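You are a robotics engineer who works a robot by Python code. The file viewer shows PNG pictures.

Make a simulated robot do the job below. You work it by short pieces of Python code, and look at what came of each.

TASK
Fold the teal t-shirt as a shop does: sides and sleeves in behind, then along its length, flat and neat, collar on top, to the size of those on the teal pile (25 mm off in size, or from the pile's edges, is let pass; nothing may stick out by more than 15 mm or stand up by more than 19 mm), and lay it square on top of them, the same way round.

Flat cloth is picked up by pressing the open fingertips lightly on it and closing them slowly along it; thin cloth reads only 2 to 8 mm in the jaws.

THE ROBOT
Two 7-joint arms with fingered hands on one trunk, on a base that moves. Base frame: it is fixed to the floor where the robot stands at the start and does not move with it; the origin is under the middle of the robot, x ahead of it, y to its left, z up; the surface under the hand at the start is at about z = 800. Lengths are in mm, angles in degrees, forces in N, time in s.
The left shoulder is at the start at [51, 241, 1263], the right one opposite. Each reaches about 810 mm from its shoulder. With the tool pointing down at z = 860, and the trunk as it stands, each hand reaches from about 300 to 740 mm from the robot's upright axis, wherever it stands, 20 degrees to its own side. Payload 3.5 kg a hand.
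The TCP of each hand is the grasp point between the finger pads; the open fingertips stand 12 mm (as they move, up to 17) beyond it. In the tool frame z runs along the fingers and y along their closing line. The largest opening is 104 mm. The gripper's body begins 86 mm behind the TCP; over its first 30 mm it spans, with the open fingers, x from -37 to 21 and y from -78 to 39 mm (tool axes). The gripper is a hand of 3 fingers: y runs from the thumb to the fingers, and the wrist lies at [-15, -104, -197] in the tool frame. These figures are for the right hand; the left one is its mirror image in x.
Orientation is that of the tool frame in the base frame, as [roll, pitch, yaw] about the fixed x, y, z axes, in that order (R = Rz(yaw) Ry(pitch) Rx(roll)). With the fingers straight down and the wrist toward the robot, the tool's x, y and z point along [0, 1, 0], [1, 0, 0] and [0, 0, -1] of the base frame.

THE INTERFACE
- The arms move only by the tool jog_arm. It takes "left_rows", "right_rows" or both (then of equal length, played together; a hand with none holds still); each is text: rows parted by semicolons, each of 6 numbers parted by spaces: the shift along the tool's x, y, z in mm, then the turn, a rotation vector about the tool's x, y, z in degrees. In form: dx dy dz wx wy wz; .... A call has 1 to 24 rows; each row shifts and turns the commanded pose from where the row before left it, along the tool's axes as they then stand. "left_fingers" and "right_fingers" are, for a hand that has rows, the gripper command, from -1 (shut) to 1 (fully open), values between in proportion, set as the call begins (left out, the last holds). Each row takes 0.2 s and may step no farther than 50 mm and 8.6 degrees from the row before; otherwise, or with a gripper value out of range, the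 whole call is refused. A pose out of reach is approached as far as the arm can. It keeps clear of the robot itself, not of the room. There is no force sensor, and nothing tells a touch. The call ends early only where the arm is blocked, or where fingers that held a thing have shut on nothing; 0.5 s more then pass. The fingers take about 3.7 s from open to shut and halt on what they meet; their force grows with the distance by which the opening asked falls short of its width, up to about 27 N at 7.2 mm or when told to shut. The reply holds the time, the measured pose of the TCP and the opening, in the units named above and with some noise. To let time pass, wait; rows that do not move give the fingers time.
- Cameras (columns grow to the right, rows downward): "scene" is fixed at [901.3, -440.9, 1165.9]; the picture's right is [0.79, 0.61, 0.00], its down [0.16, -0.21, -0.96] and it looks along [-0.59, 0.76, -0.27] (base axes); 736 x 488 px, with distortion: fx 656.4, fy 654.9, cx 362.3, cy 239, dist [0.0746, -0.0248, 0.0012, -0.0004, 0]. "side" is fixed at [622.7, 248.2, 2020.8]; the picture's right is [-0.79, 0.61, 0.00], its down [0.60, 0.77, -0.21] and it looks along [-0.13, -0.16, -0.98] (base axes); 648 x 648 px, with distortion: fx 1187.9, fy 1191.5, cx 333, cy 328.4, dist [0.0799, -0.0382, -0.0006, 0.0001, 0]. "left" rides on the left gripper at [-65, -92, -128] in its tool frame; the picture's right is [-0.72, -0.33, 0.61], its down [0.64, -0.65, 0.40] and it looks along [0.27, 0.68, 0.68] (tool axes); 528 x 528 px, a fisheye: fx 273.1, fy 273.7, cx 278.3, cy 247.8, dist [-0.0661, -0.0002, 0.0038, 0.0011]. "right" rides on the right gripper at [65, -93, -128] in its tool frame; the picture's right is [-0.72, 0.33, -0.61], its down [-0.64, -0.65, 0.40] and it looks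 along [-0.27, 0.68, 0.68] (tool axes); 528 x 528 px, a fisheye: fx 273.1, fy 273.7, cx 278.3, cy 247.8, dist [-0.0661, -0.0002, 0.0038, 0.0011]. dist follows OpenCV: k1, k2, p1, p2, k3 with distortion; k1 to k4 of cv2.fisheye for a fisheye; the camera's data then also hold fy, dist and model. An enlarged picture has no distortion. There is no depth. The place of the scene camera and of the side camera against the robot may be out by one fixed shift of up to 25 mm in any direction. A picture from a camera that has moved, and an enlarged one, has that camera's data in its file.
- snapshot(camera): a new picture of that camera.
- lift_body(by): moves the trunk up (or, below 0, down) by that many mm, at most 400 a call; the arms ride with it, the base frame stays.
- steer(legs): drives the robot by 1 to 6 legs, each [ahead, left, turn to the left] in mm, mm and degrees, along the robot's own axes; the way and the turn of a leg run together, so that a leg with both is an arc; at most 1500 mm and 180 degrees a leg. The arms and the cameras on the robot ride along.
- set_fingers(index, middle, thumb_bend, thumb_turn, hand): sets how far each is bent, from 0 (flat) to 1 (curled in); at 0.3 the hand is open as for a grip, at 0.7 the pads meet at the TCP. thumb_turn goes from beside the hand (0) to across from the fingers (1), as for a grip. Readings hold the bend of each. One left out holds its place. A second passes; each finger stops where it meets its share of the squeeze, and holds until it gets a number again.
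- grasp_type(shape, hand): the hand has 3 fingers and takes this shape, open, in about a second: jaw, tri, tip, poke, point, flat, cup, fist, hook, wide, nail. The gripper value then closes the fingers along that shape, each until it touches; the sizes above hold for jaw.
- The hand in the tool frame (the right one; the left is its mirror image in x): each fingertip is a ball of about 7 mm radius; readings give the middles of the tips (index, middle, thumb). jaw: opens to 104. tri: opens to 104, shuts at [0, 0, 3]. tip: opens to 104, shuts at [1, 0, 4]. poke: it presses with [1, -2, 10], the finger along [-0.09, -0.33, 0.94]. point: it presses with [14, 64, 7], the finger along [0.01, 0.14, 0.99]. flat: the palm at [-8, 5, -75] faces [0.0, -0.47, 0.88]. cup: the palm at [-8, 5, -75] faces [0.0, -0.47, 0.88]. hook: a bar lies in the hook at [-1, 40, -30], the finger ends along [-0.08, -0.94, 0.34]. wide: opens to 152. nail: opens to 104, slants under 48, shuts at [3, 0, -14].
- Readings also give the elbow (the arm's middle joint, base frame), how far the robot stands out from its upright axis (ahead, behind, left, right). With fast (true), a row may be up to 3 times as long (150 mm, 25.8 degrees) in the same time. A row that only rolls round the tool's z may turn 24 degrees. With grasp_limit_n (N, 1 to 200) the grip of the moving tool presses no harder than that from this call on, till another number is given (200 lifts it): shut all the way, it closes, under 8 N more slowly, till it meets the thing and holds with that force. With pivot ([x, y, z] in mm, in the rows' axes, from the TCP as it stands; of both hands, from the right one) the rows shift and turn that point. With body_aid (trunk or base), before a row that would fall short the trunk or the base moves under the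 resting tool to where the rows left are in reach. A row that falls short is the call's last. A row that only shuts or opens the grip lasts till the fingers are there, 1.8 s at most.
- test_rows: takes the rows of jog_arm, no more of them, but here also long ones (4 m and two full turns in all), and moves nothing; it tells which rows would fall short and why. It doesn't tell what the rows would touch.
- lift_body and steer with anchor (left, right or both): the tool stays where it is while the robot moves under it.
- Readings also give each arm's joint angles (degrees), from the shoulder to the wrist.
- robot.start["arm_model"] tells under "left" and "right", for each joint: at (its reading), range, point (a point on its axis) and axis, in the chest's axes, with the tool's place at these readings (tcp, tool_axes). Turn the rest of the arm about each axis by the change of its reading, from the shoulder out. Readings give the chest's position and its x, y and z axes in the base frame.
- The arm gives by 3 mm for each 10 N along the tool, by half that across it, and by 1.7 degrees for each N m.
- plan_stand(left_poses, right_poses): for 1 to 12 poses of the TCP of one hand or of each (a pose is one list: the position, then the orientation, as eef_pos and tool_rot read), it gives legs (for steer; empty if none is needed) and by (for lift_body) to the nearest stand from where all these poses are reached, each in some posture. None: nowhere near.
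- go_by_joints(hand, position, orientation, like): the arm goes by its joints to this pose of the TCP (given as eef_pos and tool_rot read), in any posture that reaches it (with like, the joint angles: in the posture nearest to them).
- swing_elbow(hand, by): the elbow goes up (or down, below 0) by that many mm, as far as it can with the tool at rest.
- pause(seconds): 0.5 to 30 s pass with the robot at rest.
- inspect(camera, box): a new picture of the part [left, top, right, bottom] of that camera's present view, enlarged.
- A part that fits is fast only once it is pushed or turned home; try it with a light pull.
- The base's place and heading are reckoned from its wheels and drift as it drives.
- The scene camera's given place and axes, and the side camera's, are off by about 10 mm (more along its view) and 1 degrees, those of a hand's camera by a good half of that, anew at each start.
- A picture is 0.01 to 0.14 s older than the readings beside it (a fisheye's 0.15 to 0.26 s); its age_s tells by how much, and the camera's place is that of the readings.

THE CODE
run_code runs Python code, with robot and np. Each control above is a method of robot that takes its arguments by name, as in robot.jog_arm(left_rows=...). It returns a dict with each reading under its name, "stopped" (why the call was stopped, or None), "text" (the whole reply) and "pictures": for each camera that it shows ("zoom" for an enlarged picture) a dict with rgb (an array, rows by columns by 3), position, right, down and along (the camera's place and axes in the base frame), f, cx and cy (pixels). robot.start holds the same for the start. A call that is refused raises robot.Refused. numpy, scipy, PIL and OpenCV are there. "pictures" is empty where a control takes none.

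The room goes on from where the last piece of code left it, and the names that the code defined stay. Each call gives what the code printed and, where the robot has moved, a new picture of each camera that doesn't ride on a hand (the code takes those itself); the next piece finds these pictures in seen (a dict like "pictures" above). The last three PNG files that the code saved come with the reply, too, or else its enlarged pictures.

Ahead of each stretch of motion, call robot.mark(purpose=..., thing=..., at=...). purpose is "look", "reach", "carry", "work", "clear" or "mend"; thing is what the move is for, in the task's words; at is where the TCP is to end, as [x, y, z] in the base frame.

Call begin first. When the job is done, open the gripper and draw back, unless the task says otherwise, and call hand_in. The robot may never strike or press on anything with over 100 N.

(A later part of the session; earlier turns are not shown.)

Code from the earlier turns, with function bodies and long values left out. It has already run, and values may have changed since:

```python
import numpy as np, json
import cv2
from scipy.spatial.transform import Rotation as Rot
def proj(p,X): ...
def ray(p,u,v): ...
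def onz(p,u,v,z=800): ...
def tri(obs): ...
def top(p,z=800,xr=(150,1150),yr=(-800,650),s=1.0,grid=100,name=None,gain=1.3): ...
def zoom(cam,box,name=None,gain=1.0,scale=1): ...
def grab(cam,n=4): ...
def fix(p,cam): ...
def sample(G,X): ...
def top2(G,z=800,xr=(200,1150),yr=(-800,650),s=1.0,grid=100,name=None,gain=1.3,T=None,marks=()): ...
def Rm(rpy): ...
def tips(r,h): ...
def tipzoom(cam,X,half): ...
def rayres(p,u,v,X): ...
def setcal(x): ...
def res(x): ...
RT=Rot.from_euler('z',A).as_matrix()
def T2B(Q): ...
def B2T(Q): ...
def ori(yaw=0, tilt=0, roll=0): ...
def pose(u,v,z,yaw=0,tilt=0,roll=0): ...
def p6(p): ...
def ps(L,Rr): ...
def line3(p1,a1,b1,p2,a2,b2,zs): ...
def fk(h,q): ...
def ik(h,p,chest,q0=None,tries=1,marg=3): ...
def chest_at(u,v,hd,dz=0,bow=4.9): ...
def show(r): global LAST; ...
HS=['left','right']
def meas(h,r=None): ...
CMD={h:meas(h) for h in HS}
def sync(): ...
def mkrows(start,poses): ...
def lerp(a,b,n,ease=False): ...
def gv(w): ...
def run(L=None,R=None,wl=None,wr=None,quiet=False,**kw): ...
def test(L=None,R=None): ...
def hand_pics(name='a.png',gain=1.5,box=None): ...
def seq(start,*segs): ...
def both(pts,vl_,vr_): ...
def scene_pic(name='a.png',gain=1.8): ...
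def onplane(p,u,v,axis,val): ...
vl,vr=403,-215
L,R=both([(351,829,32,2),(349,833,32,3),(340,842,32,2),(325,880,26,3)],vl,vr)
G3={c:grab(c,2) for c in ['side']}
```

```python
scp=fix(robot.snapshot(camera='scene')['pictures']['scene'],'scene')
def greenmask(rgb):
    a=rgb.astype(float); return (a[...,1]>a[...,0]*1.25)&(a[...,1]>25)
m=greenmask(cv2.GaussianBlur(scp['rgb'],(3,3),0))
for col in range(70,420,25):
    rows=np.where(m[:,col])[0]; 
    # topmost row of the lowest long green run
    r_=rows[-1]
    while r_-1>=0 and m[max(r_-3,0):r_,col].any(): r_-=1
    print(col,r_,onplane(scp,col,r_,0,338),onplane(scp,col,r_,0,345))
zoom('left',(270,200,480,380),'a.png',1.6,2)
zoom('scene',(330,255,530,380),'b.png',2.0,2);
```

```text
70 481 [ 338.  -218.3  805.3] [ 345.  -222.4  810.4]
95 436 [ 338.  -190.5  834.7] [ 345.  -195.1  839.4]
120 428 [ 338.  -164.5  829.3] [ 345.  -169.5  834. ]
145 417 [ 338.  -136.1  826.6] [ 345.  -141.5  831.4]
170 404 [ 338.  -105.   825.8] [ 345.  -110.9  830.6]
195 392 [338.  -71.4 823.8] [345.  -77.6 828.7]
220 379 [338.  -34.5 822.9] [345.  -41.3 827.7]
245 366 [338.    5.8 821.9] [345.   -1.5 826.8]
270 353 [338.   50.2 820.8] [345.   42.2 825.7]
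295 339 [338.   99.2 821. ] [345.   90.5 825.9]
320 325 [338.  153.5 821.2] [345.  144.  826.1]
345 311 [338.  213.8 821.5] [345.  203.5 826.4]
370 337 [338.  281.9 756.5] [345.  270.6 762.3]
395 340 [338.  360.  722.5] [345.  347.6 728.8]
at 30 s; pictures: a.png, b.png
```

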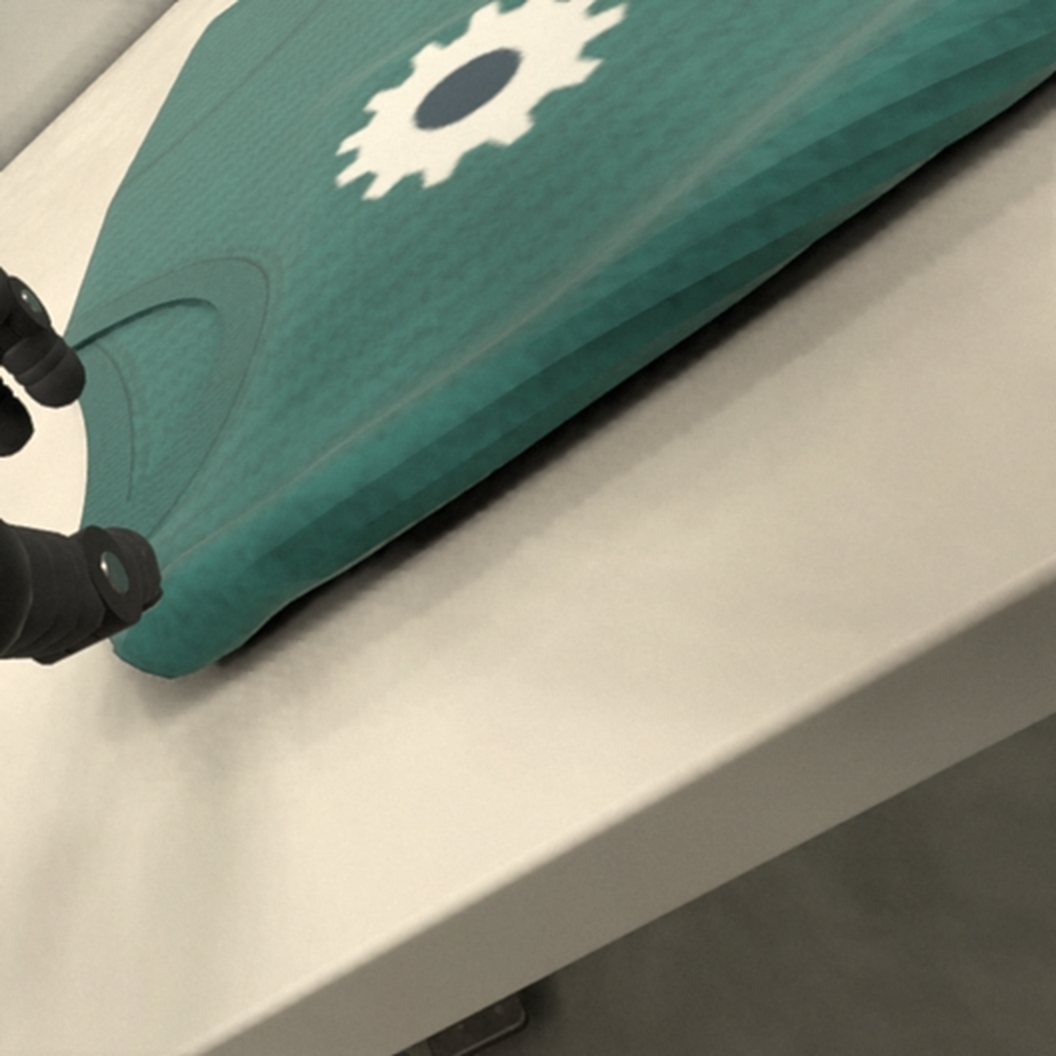

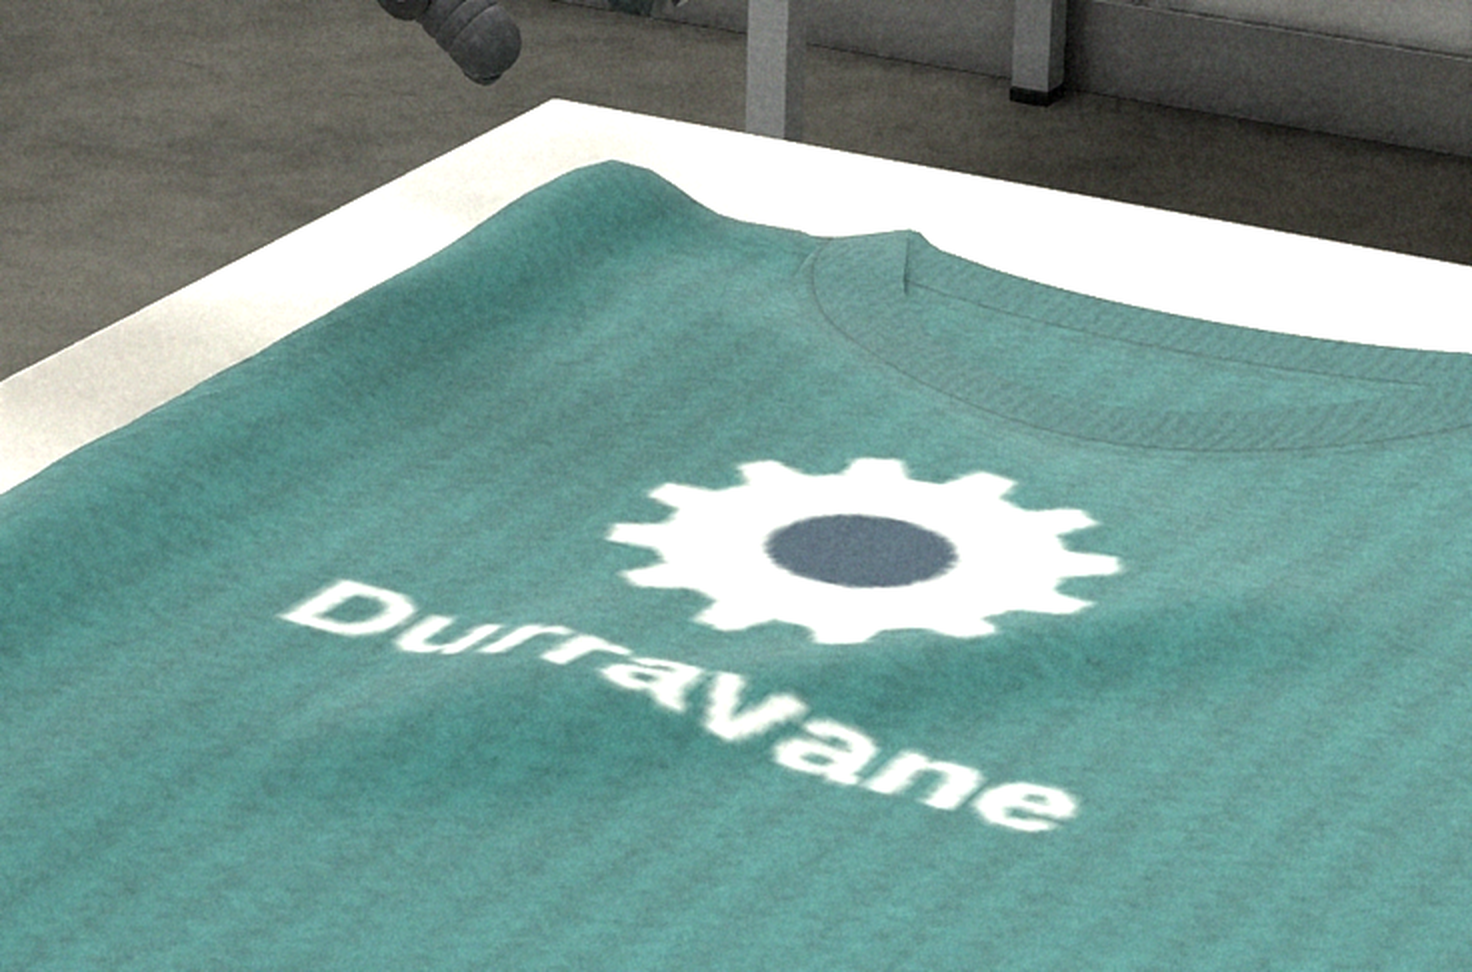

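```python
def chest_dz(u,v,hd,dz):
    bow=max(0,4.9-dz*2.5/60); Rz=RT@Rot.from_euler('z',hd,degrees=True).as_matrix()
    return (T2B([u,v,0])+Rz@np.array([359*np.sin(np.radians(bow)),0,1264.4+dz]),Rz@Rot.from_euler('y',bow,degrees=True).as_matrix())
for bu,dz in [(29,-60),(29,0),(29,40),(29,80),(-30,-60),(-30,0),(-60,-60)]:
    ch=chest_dz(bu,92,0,dz); out=[]
    for (u,z,t) in [(589,810,0),(345,1068,10),(345,1068,0),(345,1068,-15),(345,1068,-30),(400,1025,-10),(480,905,-15),(563,826,-20),(563,826,-30)]:
        e,q=ik('left',pose(u,403,z,0,t),ch,tries=4); out.append(round(e))
    print(bu,dz,out)
```

```text
29 -60 [0, 81, 55, 13, 0, 0, 0, 0, 0]
29 0 [0, 78, 54, 13, 0, 0, 0, 0, 0]
29 40 [0, 66, 45, 5, 0, 0, 0, 0, 0]
29 80 [0, 45, 29, 0, 0, 0, 0, 0, 12]
-30 -60 [0, 42, 15, 0, 0, 0, 0, 0, 0]
-30 0 [0, 36, 10, 0, 0, 0, 0, 0, 11]
-60 -60 [0, 21, 0, 0, 0, 0, 0, 0, 7]
at 30 s; pictures: none, as the robot has not moved
```

```python
robot.mark(purpose='reach',thing='teal t-shirt, far side fold line',at=[float(a) for a in T2B([590,403,811])])
L=seq(CMD['left'],(pose(400,404,872,0,20),2),(pose(540,404,865,0,5),4),(pose(591,404,838,0,1),3))
R=seq(CMD['right'],(pose(400,-212,872,0,20),2),(pose(540,-208,865,0,5),4),(pose(587,-207,838,0,1),3))
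test(L,R)
r=run(L,R,wl=60,wr=60)
G4={h:grab(h,3) for h in HS}
top2(G4['left'],z=805,xr=(400,900),yr=(100,520),s=2,grid=50,T=T2B,name='a.png')
top2(G4['right'],z=805,xr=(400,900),yr=(-350,70),s=2,grid=50,T=T2B,name='b.png')
scene_pic('c.png');
```

```text
every row is in reach
left fingertips at the last pose, as now bent (base frame): [[575.0, 452.0, 833.0], [573.0, 469.0, 833.0], [529.0, 454.0, 834.0]]
right fingertips at the last pose, as now bent (base frame): [[625.0, -146.0, 835.0], [627.0, -162.0, 835.0], [581.0, -156.0, 835.0]]
left T [590.8 404.5 837.1] rot [179.1, 0.2, 95.3] w 58.6 q [31.3, 37.2, -22.6, 95.9, 28.7, -68.5, 23.7] elb [222. 507. 987.] tips [[-5.7, 37.3, 3.6], [10.5, 37.0, 3.7], [-0.4, -38.1, 2.8]]
right T [ 587.2 -206.9  839.4] rot [178.6, -0.1, 95.4] w 59.5 q [40.2, 46.7, -41.4, 97.5, 33.0, -62.6, 37.3] elb [ 231. -354. 1029.] tips [[6.0, 36.3, 3.5], [-11.6, 37.2, 3.7], [-0.2, -38.5, 3.3]]
stopped None t 32.7 base [20.9, 94.7, 4.9] chest [  75.   93. 1205.] bow 7.3 [-298.0, 456.0]
at 33 s; pictures: scene, side, a.png, b.png, c.png
```

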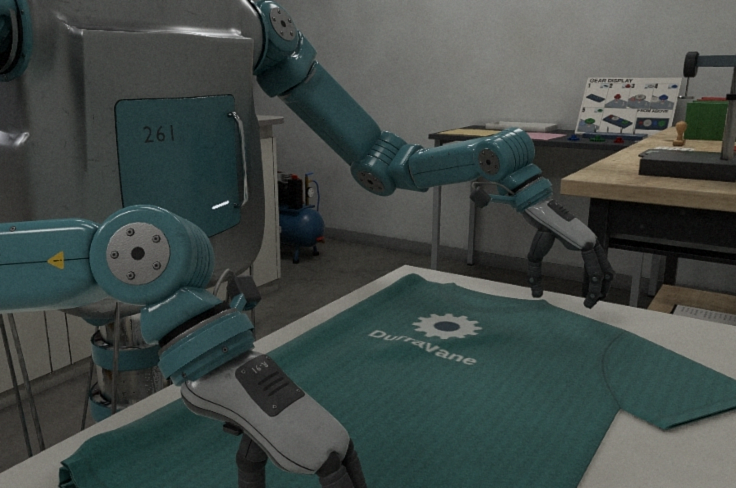

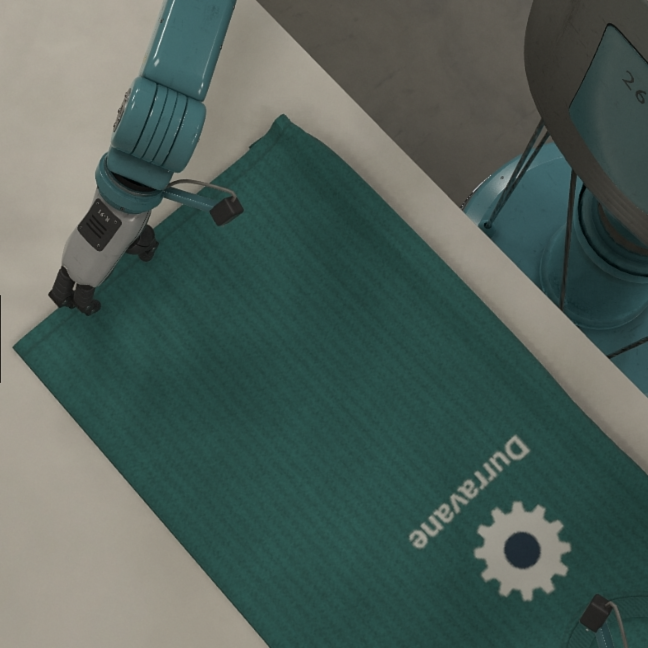

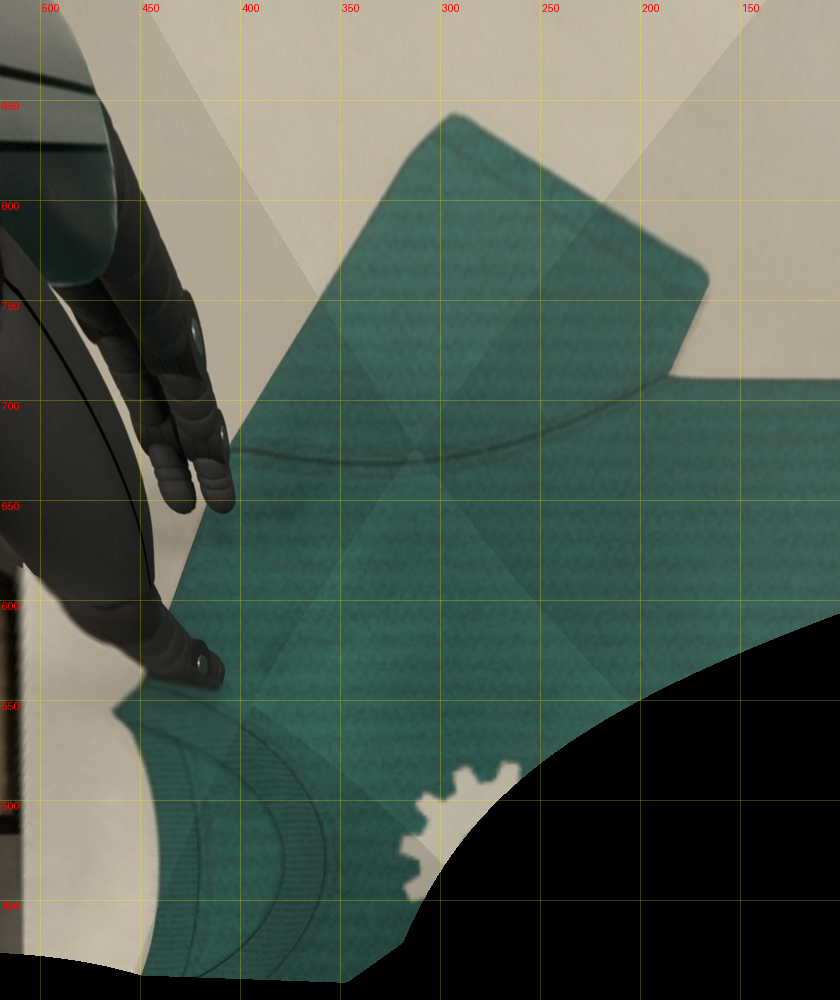

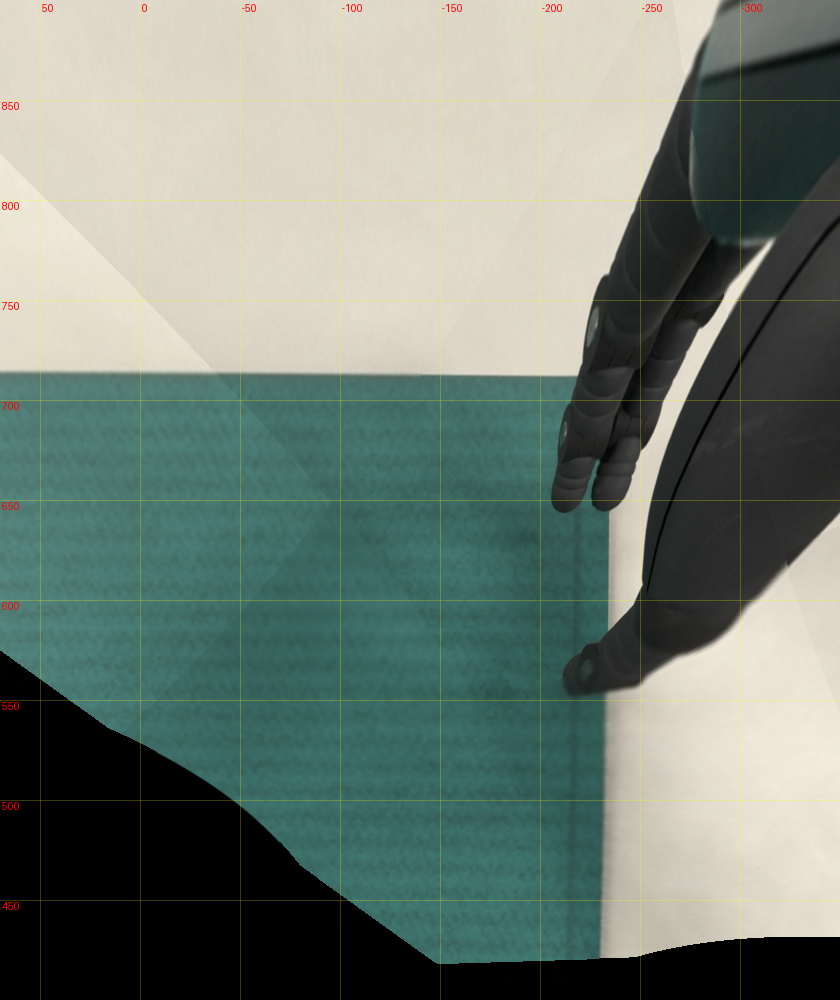

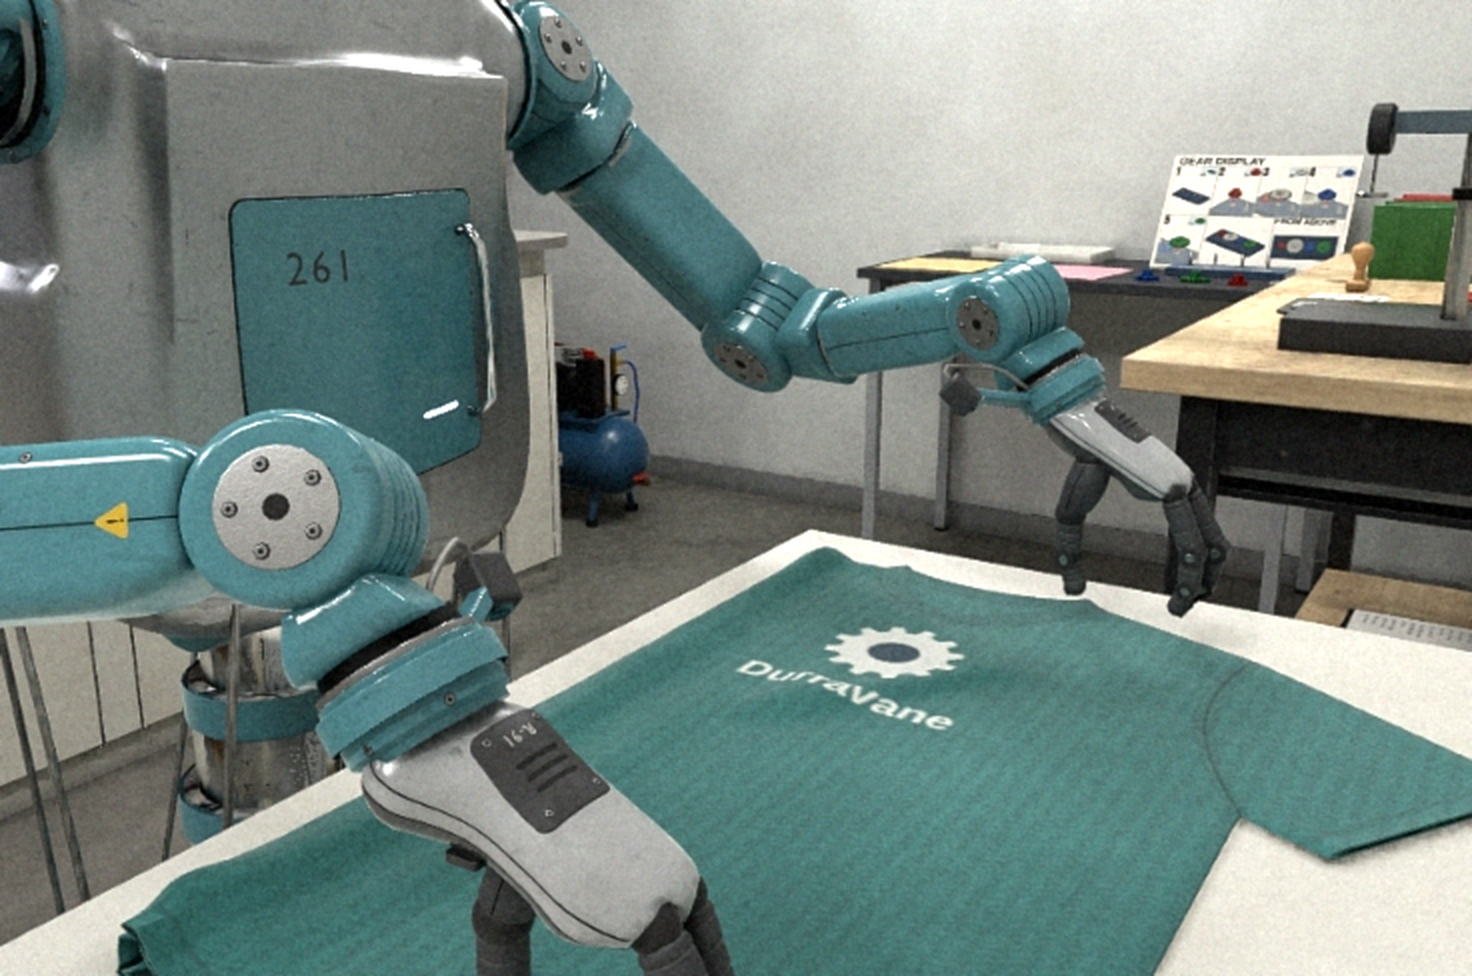

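```python
vl,vr=401,-207
L=seq(CMD['left'],(pose(591,vl,820,0,1),2),(pose(591,vl,810.5,0,1),3)); R=seq(CMD['right'],(pose(587,vr,820,0,1),2),(pose(587,vr,810.5,0,1),3))
r=run(L,R)
L=seq(CMD['left'],(pose(565,vl,810.5,0,1),10),(pose(565,vl,810.5,0,1),1)); R=seq(CMD['right'],(pose(561,vr,810.5,0,1),10),(pose(561,vr,810.5,0,1),1))
r=run(L,R,wl=0,wr=0,grasp_limit_n=14)
hand_pics('c.png',1.6,(200,190,400,400)); scene_pic('a.png');
```

```text
left T [590.8 401.6 812.4] rot [179.2, 0.2, 95.3] w 58.8 q [30.0, 35.7, -23.5, 92.7, 27.0, -64.8, 23.3] elb [218. 499. 980.] tips [[-5.7, 37.3, 3.6], [10.5, 37.0, 3.7], [-0.4, -38.1, 2.8]]
right T [ 587.6 -207.1  813.7] rot [178.5, -0.1, 95.3] w 59.5 q [38.4, 45.1, -42.0, 94.1, 30.8, -58.8, 37.1] elb [ 229. -348. 1020.] tips [[6.0, 36.3, 3.5], [-11.6, 37.2, 3.7], [-0.2, -38.5, 3.3]]
stopped None t 34.0 base [20.9, 94.7, 4.9] chest [  75.   93. 1205.] bow 7.3 [-298.0, 456.0]
left T [565.2 401.1 813.3] rot [178.9, 0.3, 95.3] w 0.0 q [24.8, 38.1, -21.9, 99.6, 26.4, -65.7, 26.0] elb [196. 511. 978.] tips [[-5.7, 5.3, 4.8], [10.2, 2.4, 4.5], [0.2, -12.3, 4.0]]
right T [ 562.6 -206.4  814.8] rot [178.2, -0.1, 95.4] w 0.0 q [34.1, 48.4, -40.9, 100.8, 29.2, -59.6, 40.6] elb [ 209. -360. 1021.] tips [[5.6, 5.9, 4.8], [-11.6, 3.4, 5.4], [-0.3, -14.0, 4.3]]
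stopped None t 36.7 base [20.9, 94.7, 4.9] chest [  75.   93. 1205.] bow 7.3 [-298.0, 456.0]
at 38 s; pictures: scene, side, c.png, a.png
```

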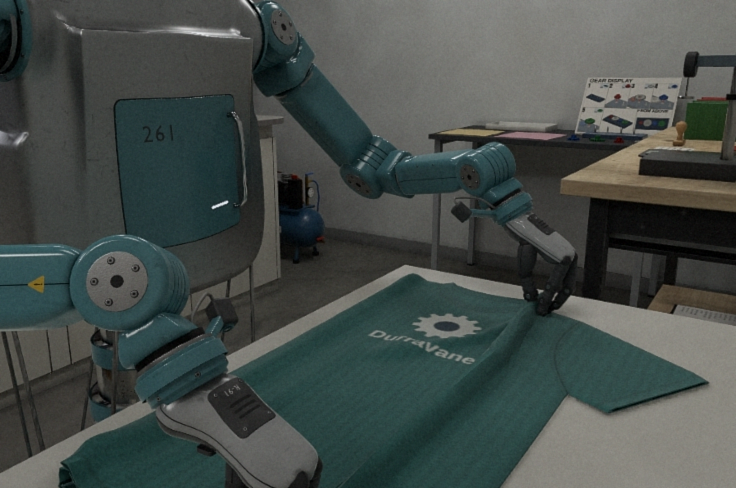

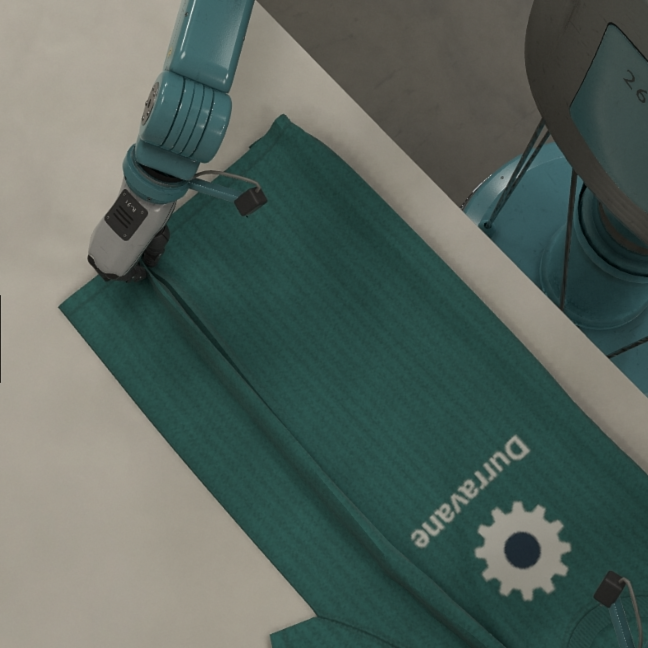

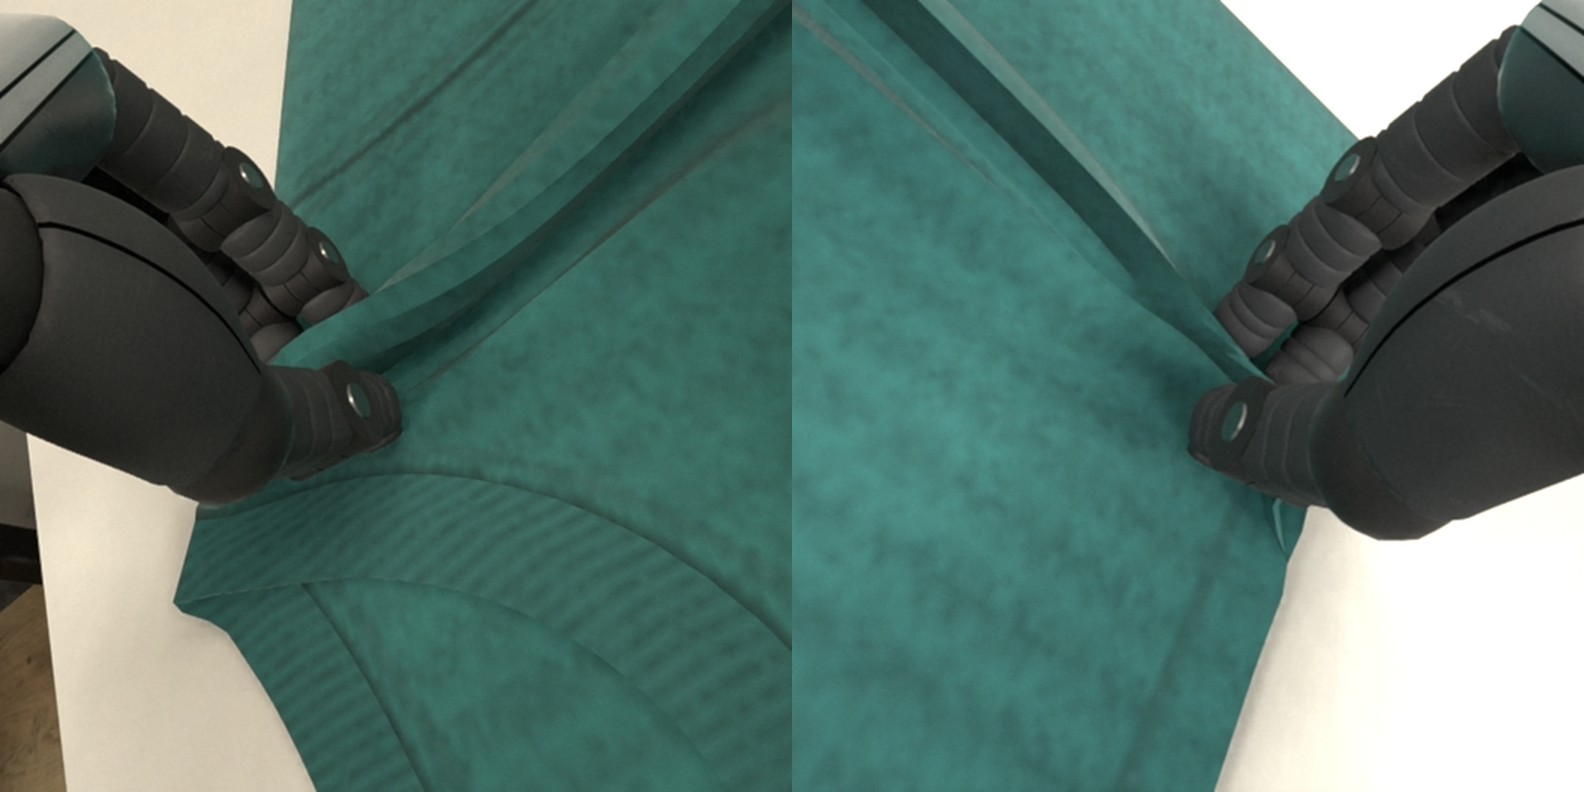

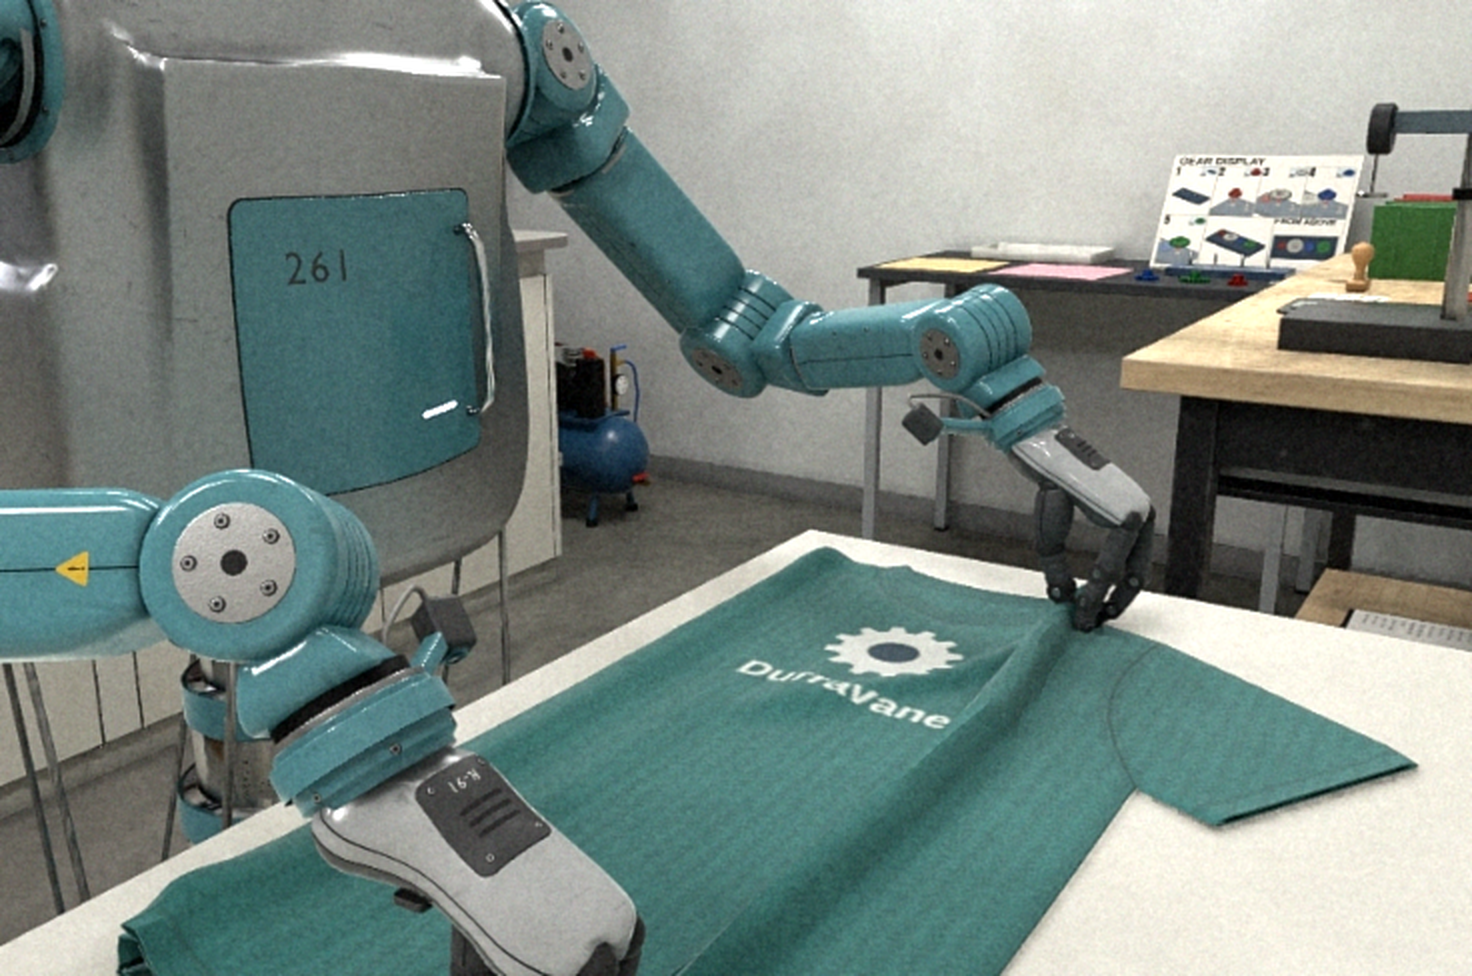

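```python
robot.mark(purpose='work',thing='teal t-shirt: fold the far side and sleeve in behind',at=[float(a) for a in T2B([563,401,826])])
def both2(pts,vl_,vr_,du=2):
    L=seq(CMD['left'],*[(pose(u+du,vl_,z,0,t),n) for u,z,t,n in pts]); R=seq(CMD['right'],*[(pose(u-du,vr_,z,0,t),n) for u,z,t,n in pts]); return L,R
vl,vr=403,-209
L,R=both2([(558,835,0,2),(528,900,-5,3),(478,968,-12,4)],vl,vr)
r=run(L,R)
hand_pics('c.png',1.6); scene_pic('a.png');
```

```text
left T [480.4 403.7 966.9] rot [-167.7, 0.1, 95.2] w 0.0 q [37.0, 49.0, -16.0, 121.2, 50.1, -103.4, 34.3] elb [ 222.  556. 1039.] tips [[-8.7, 0.2, 2.8], [9.6, 0.9, 5.5], [-0.3, -13.8, 3.6]]
right T [ 476.1 -209.3  967.9] rot [-168.2, -0.2, 95.2] w 0.0 q [47.0, 60.2, -33.3, 122.7, 57.4, -92.5, 44.2] elb [ 217. -401. 1092.] tips [[4.7, 3.0, 3.5], [-10.1, 1.1, 4.8], [-0.3, -14.0, 4.3]]
stopped None t 39.8 base [20.9, 94.7, 4.9] chest [  76.   93. 1205.] bow 7.4 [-298.0, 456.0]
at 40 s; pictures: scene, side, c.png, a.png
```

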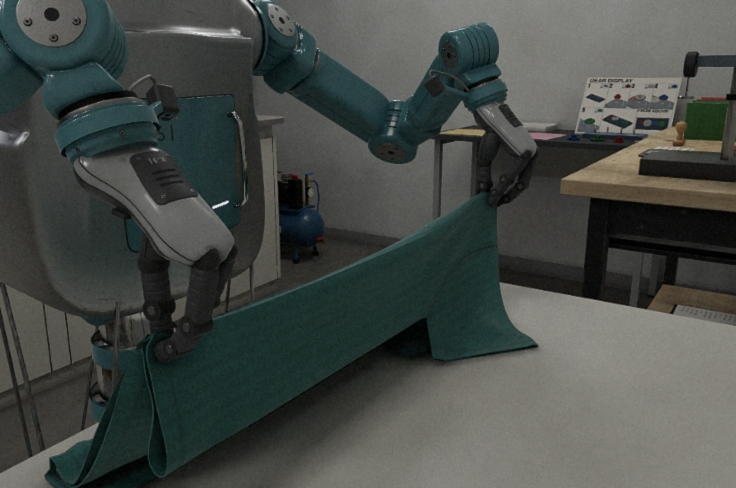

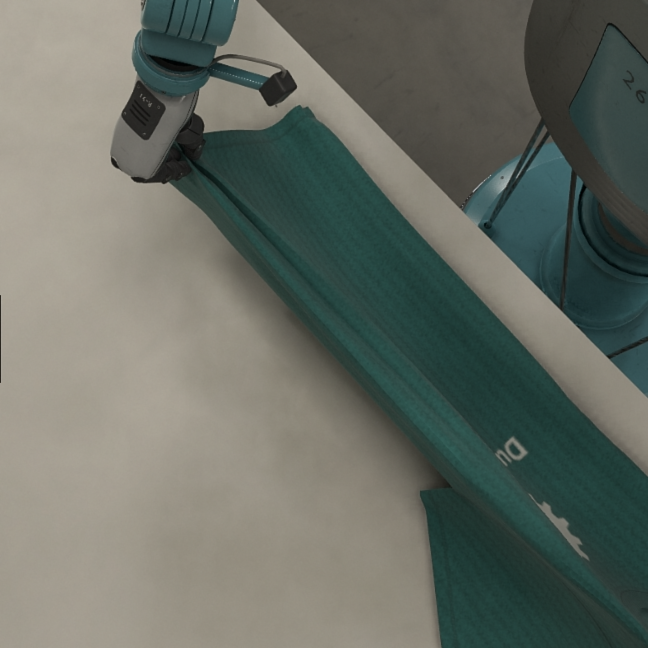

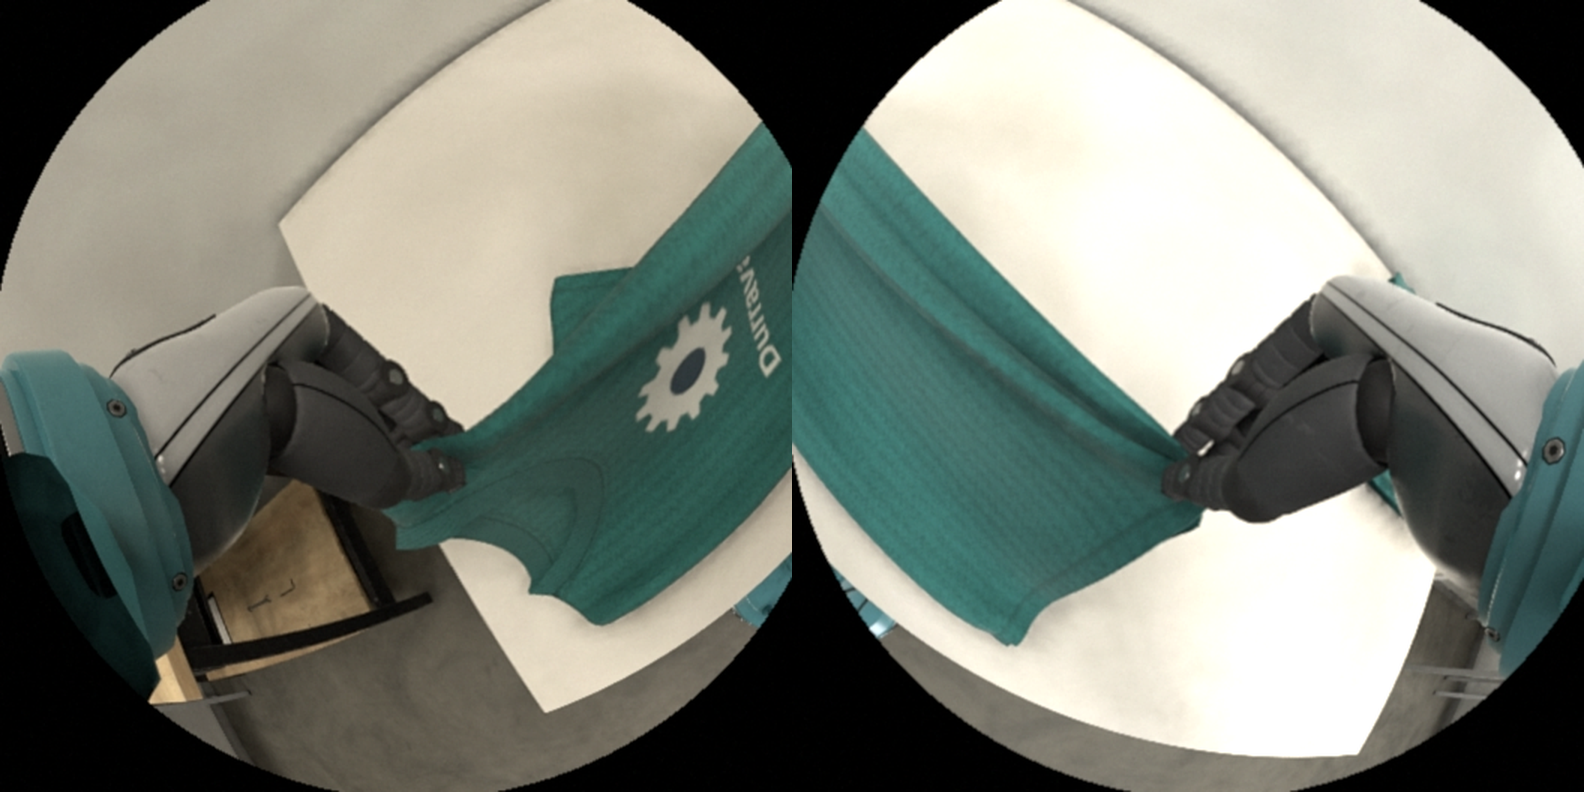

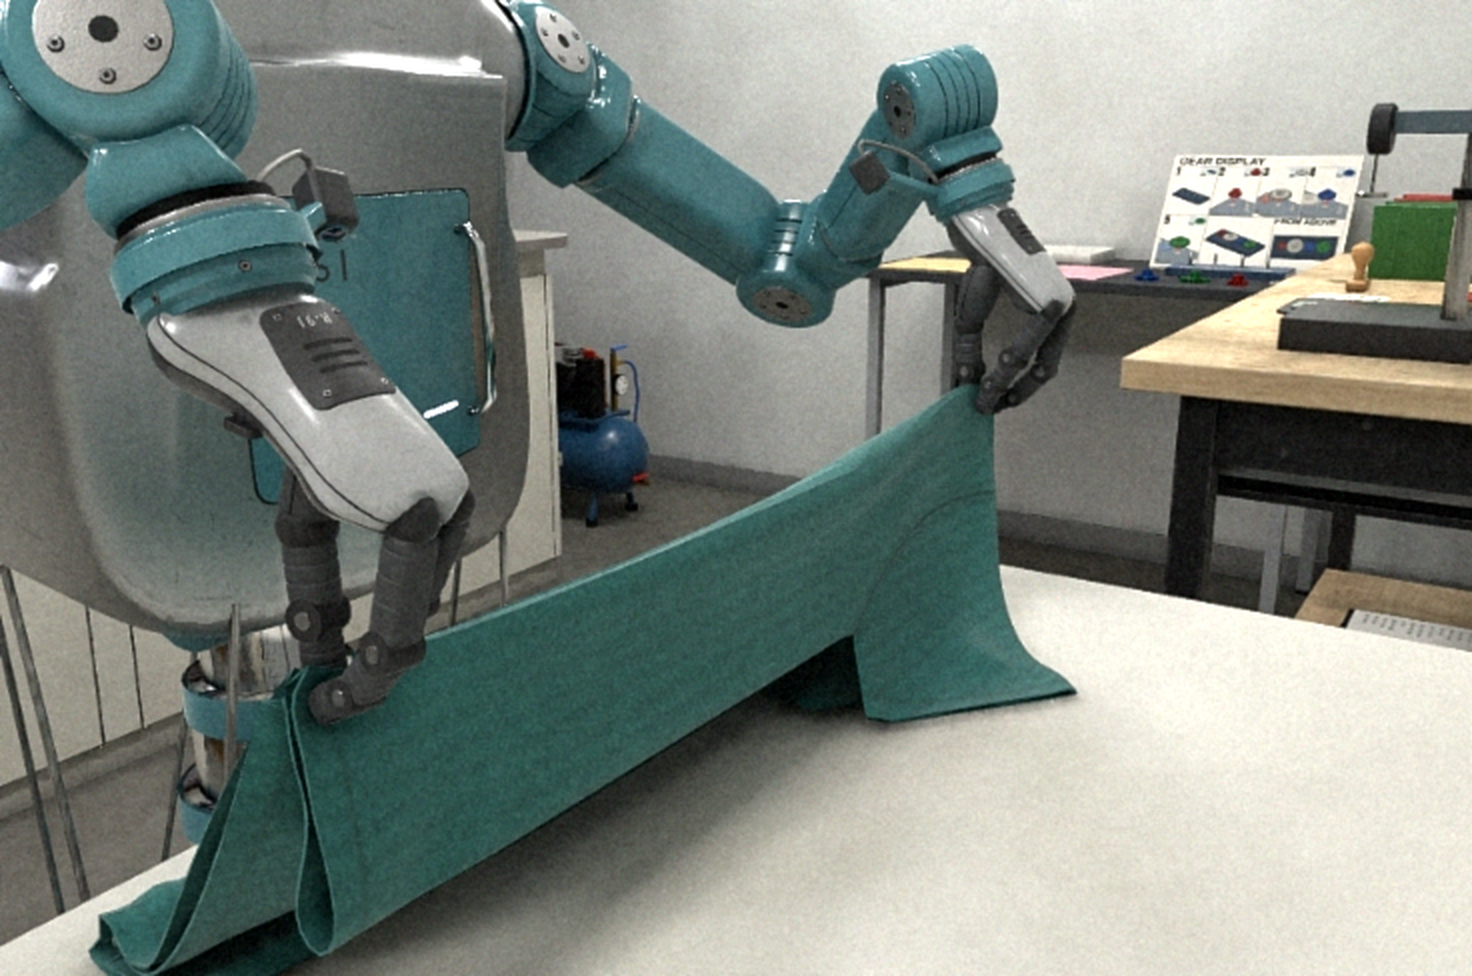

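```python
L,R=both2([(425,1022,-22,4),(385,1050,-28,3),(362,1064,-30,2)],vl,vr)
test(L,R)
```

```text
every row is in reach
left fingertips at the last pose, as now bent (base frame): [[326.0, 425.0, 1061.0], [324.0, 444.0, 1058.0], [313.0, 433.0, 1067.0]]
right fingertips at the last pose, as now bent (base frame): [[377.0, -171.0, 1058.0], [376.0, -187.0, 1059.0], [363.0, -178.0, 1067.0]]
at 42 s; pictures: scene, side
```

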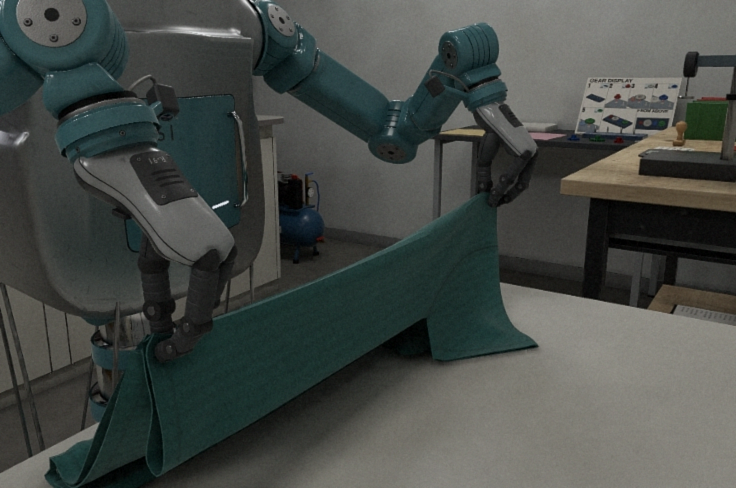

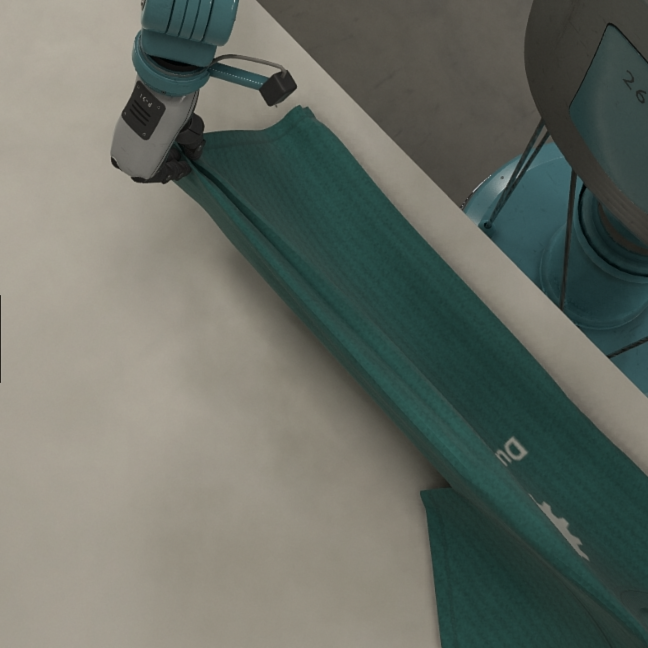

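```python
r=run(L,R)
hand_pics('c.png',1.6); scene_pic('a.png'); zoom('scene',(290,230,500,370),'b.png',2.6,2);
```

```text
left T [ 364.4  403.3 1063.5] rot [-150.1, 0.1, 95.4] w 0.0 q [71.2, 71.9, -41.4, 129.4, 92.9, -109.1, 54.2] elb [ 207.  614. 1173.] tips [[-8.7, -1.3, 3.3], [9.6, 0.9, 5.5], [-0.3, -13.8, 3.6]]
right T [ 359.6 -209.4 1063.8] rot [-150.4, -0.2, 95.0] w 0.0 q [75.3, 71.8, -45.9, 130.6, 93.7, -107.7, 56.0] elb [ 206. -427. 1179.] tips [[5.2, 2.3, 4.1], [-10.1, 1.1, 4.8], [-0.3, -14.0, 4.3]]
stopped None t 43.7 base [20.9, 94.7, 4.9] chest [  75.   93. 1205.] bow 7.3 [-298.0, 456.0]
at 45 s; pictures: scene, side, c.png, a.png, b.png
```

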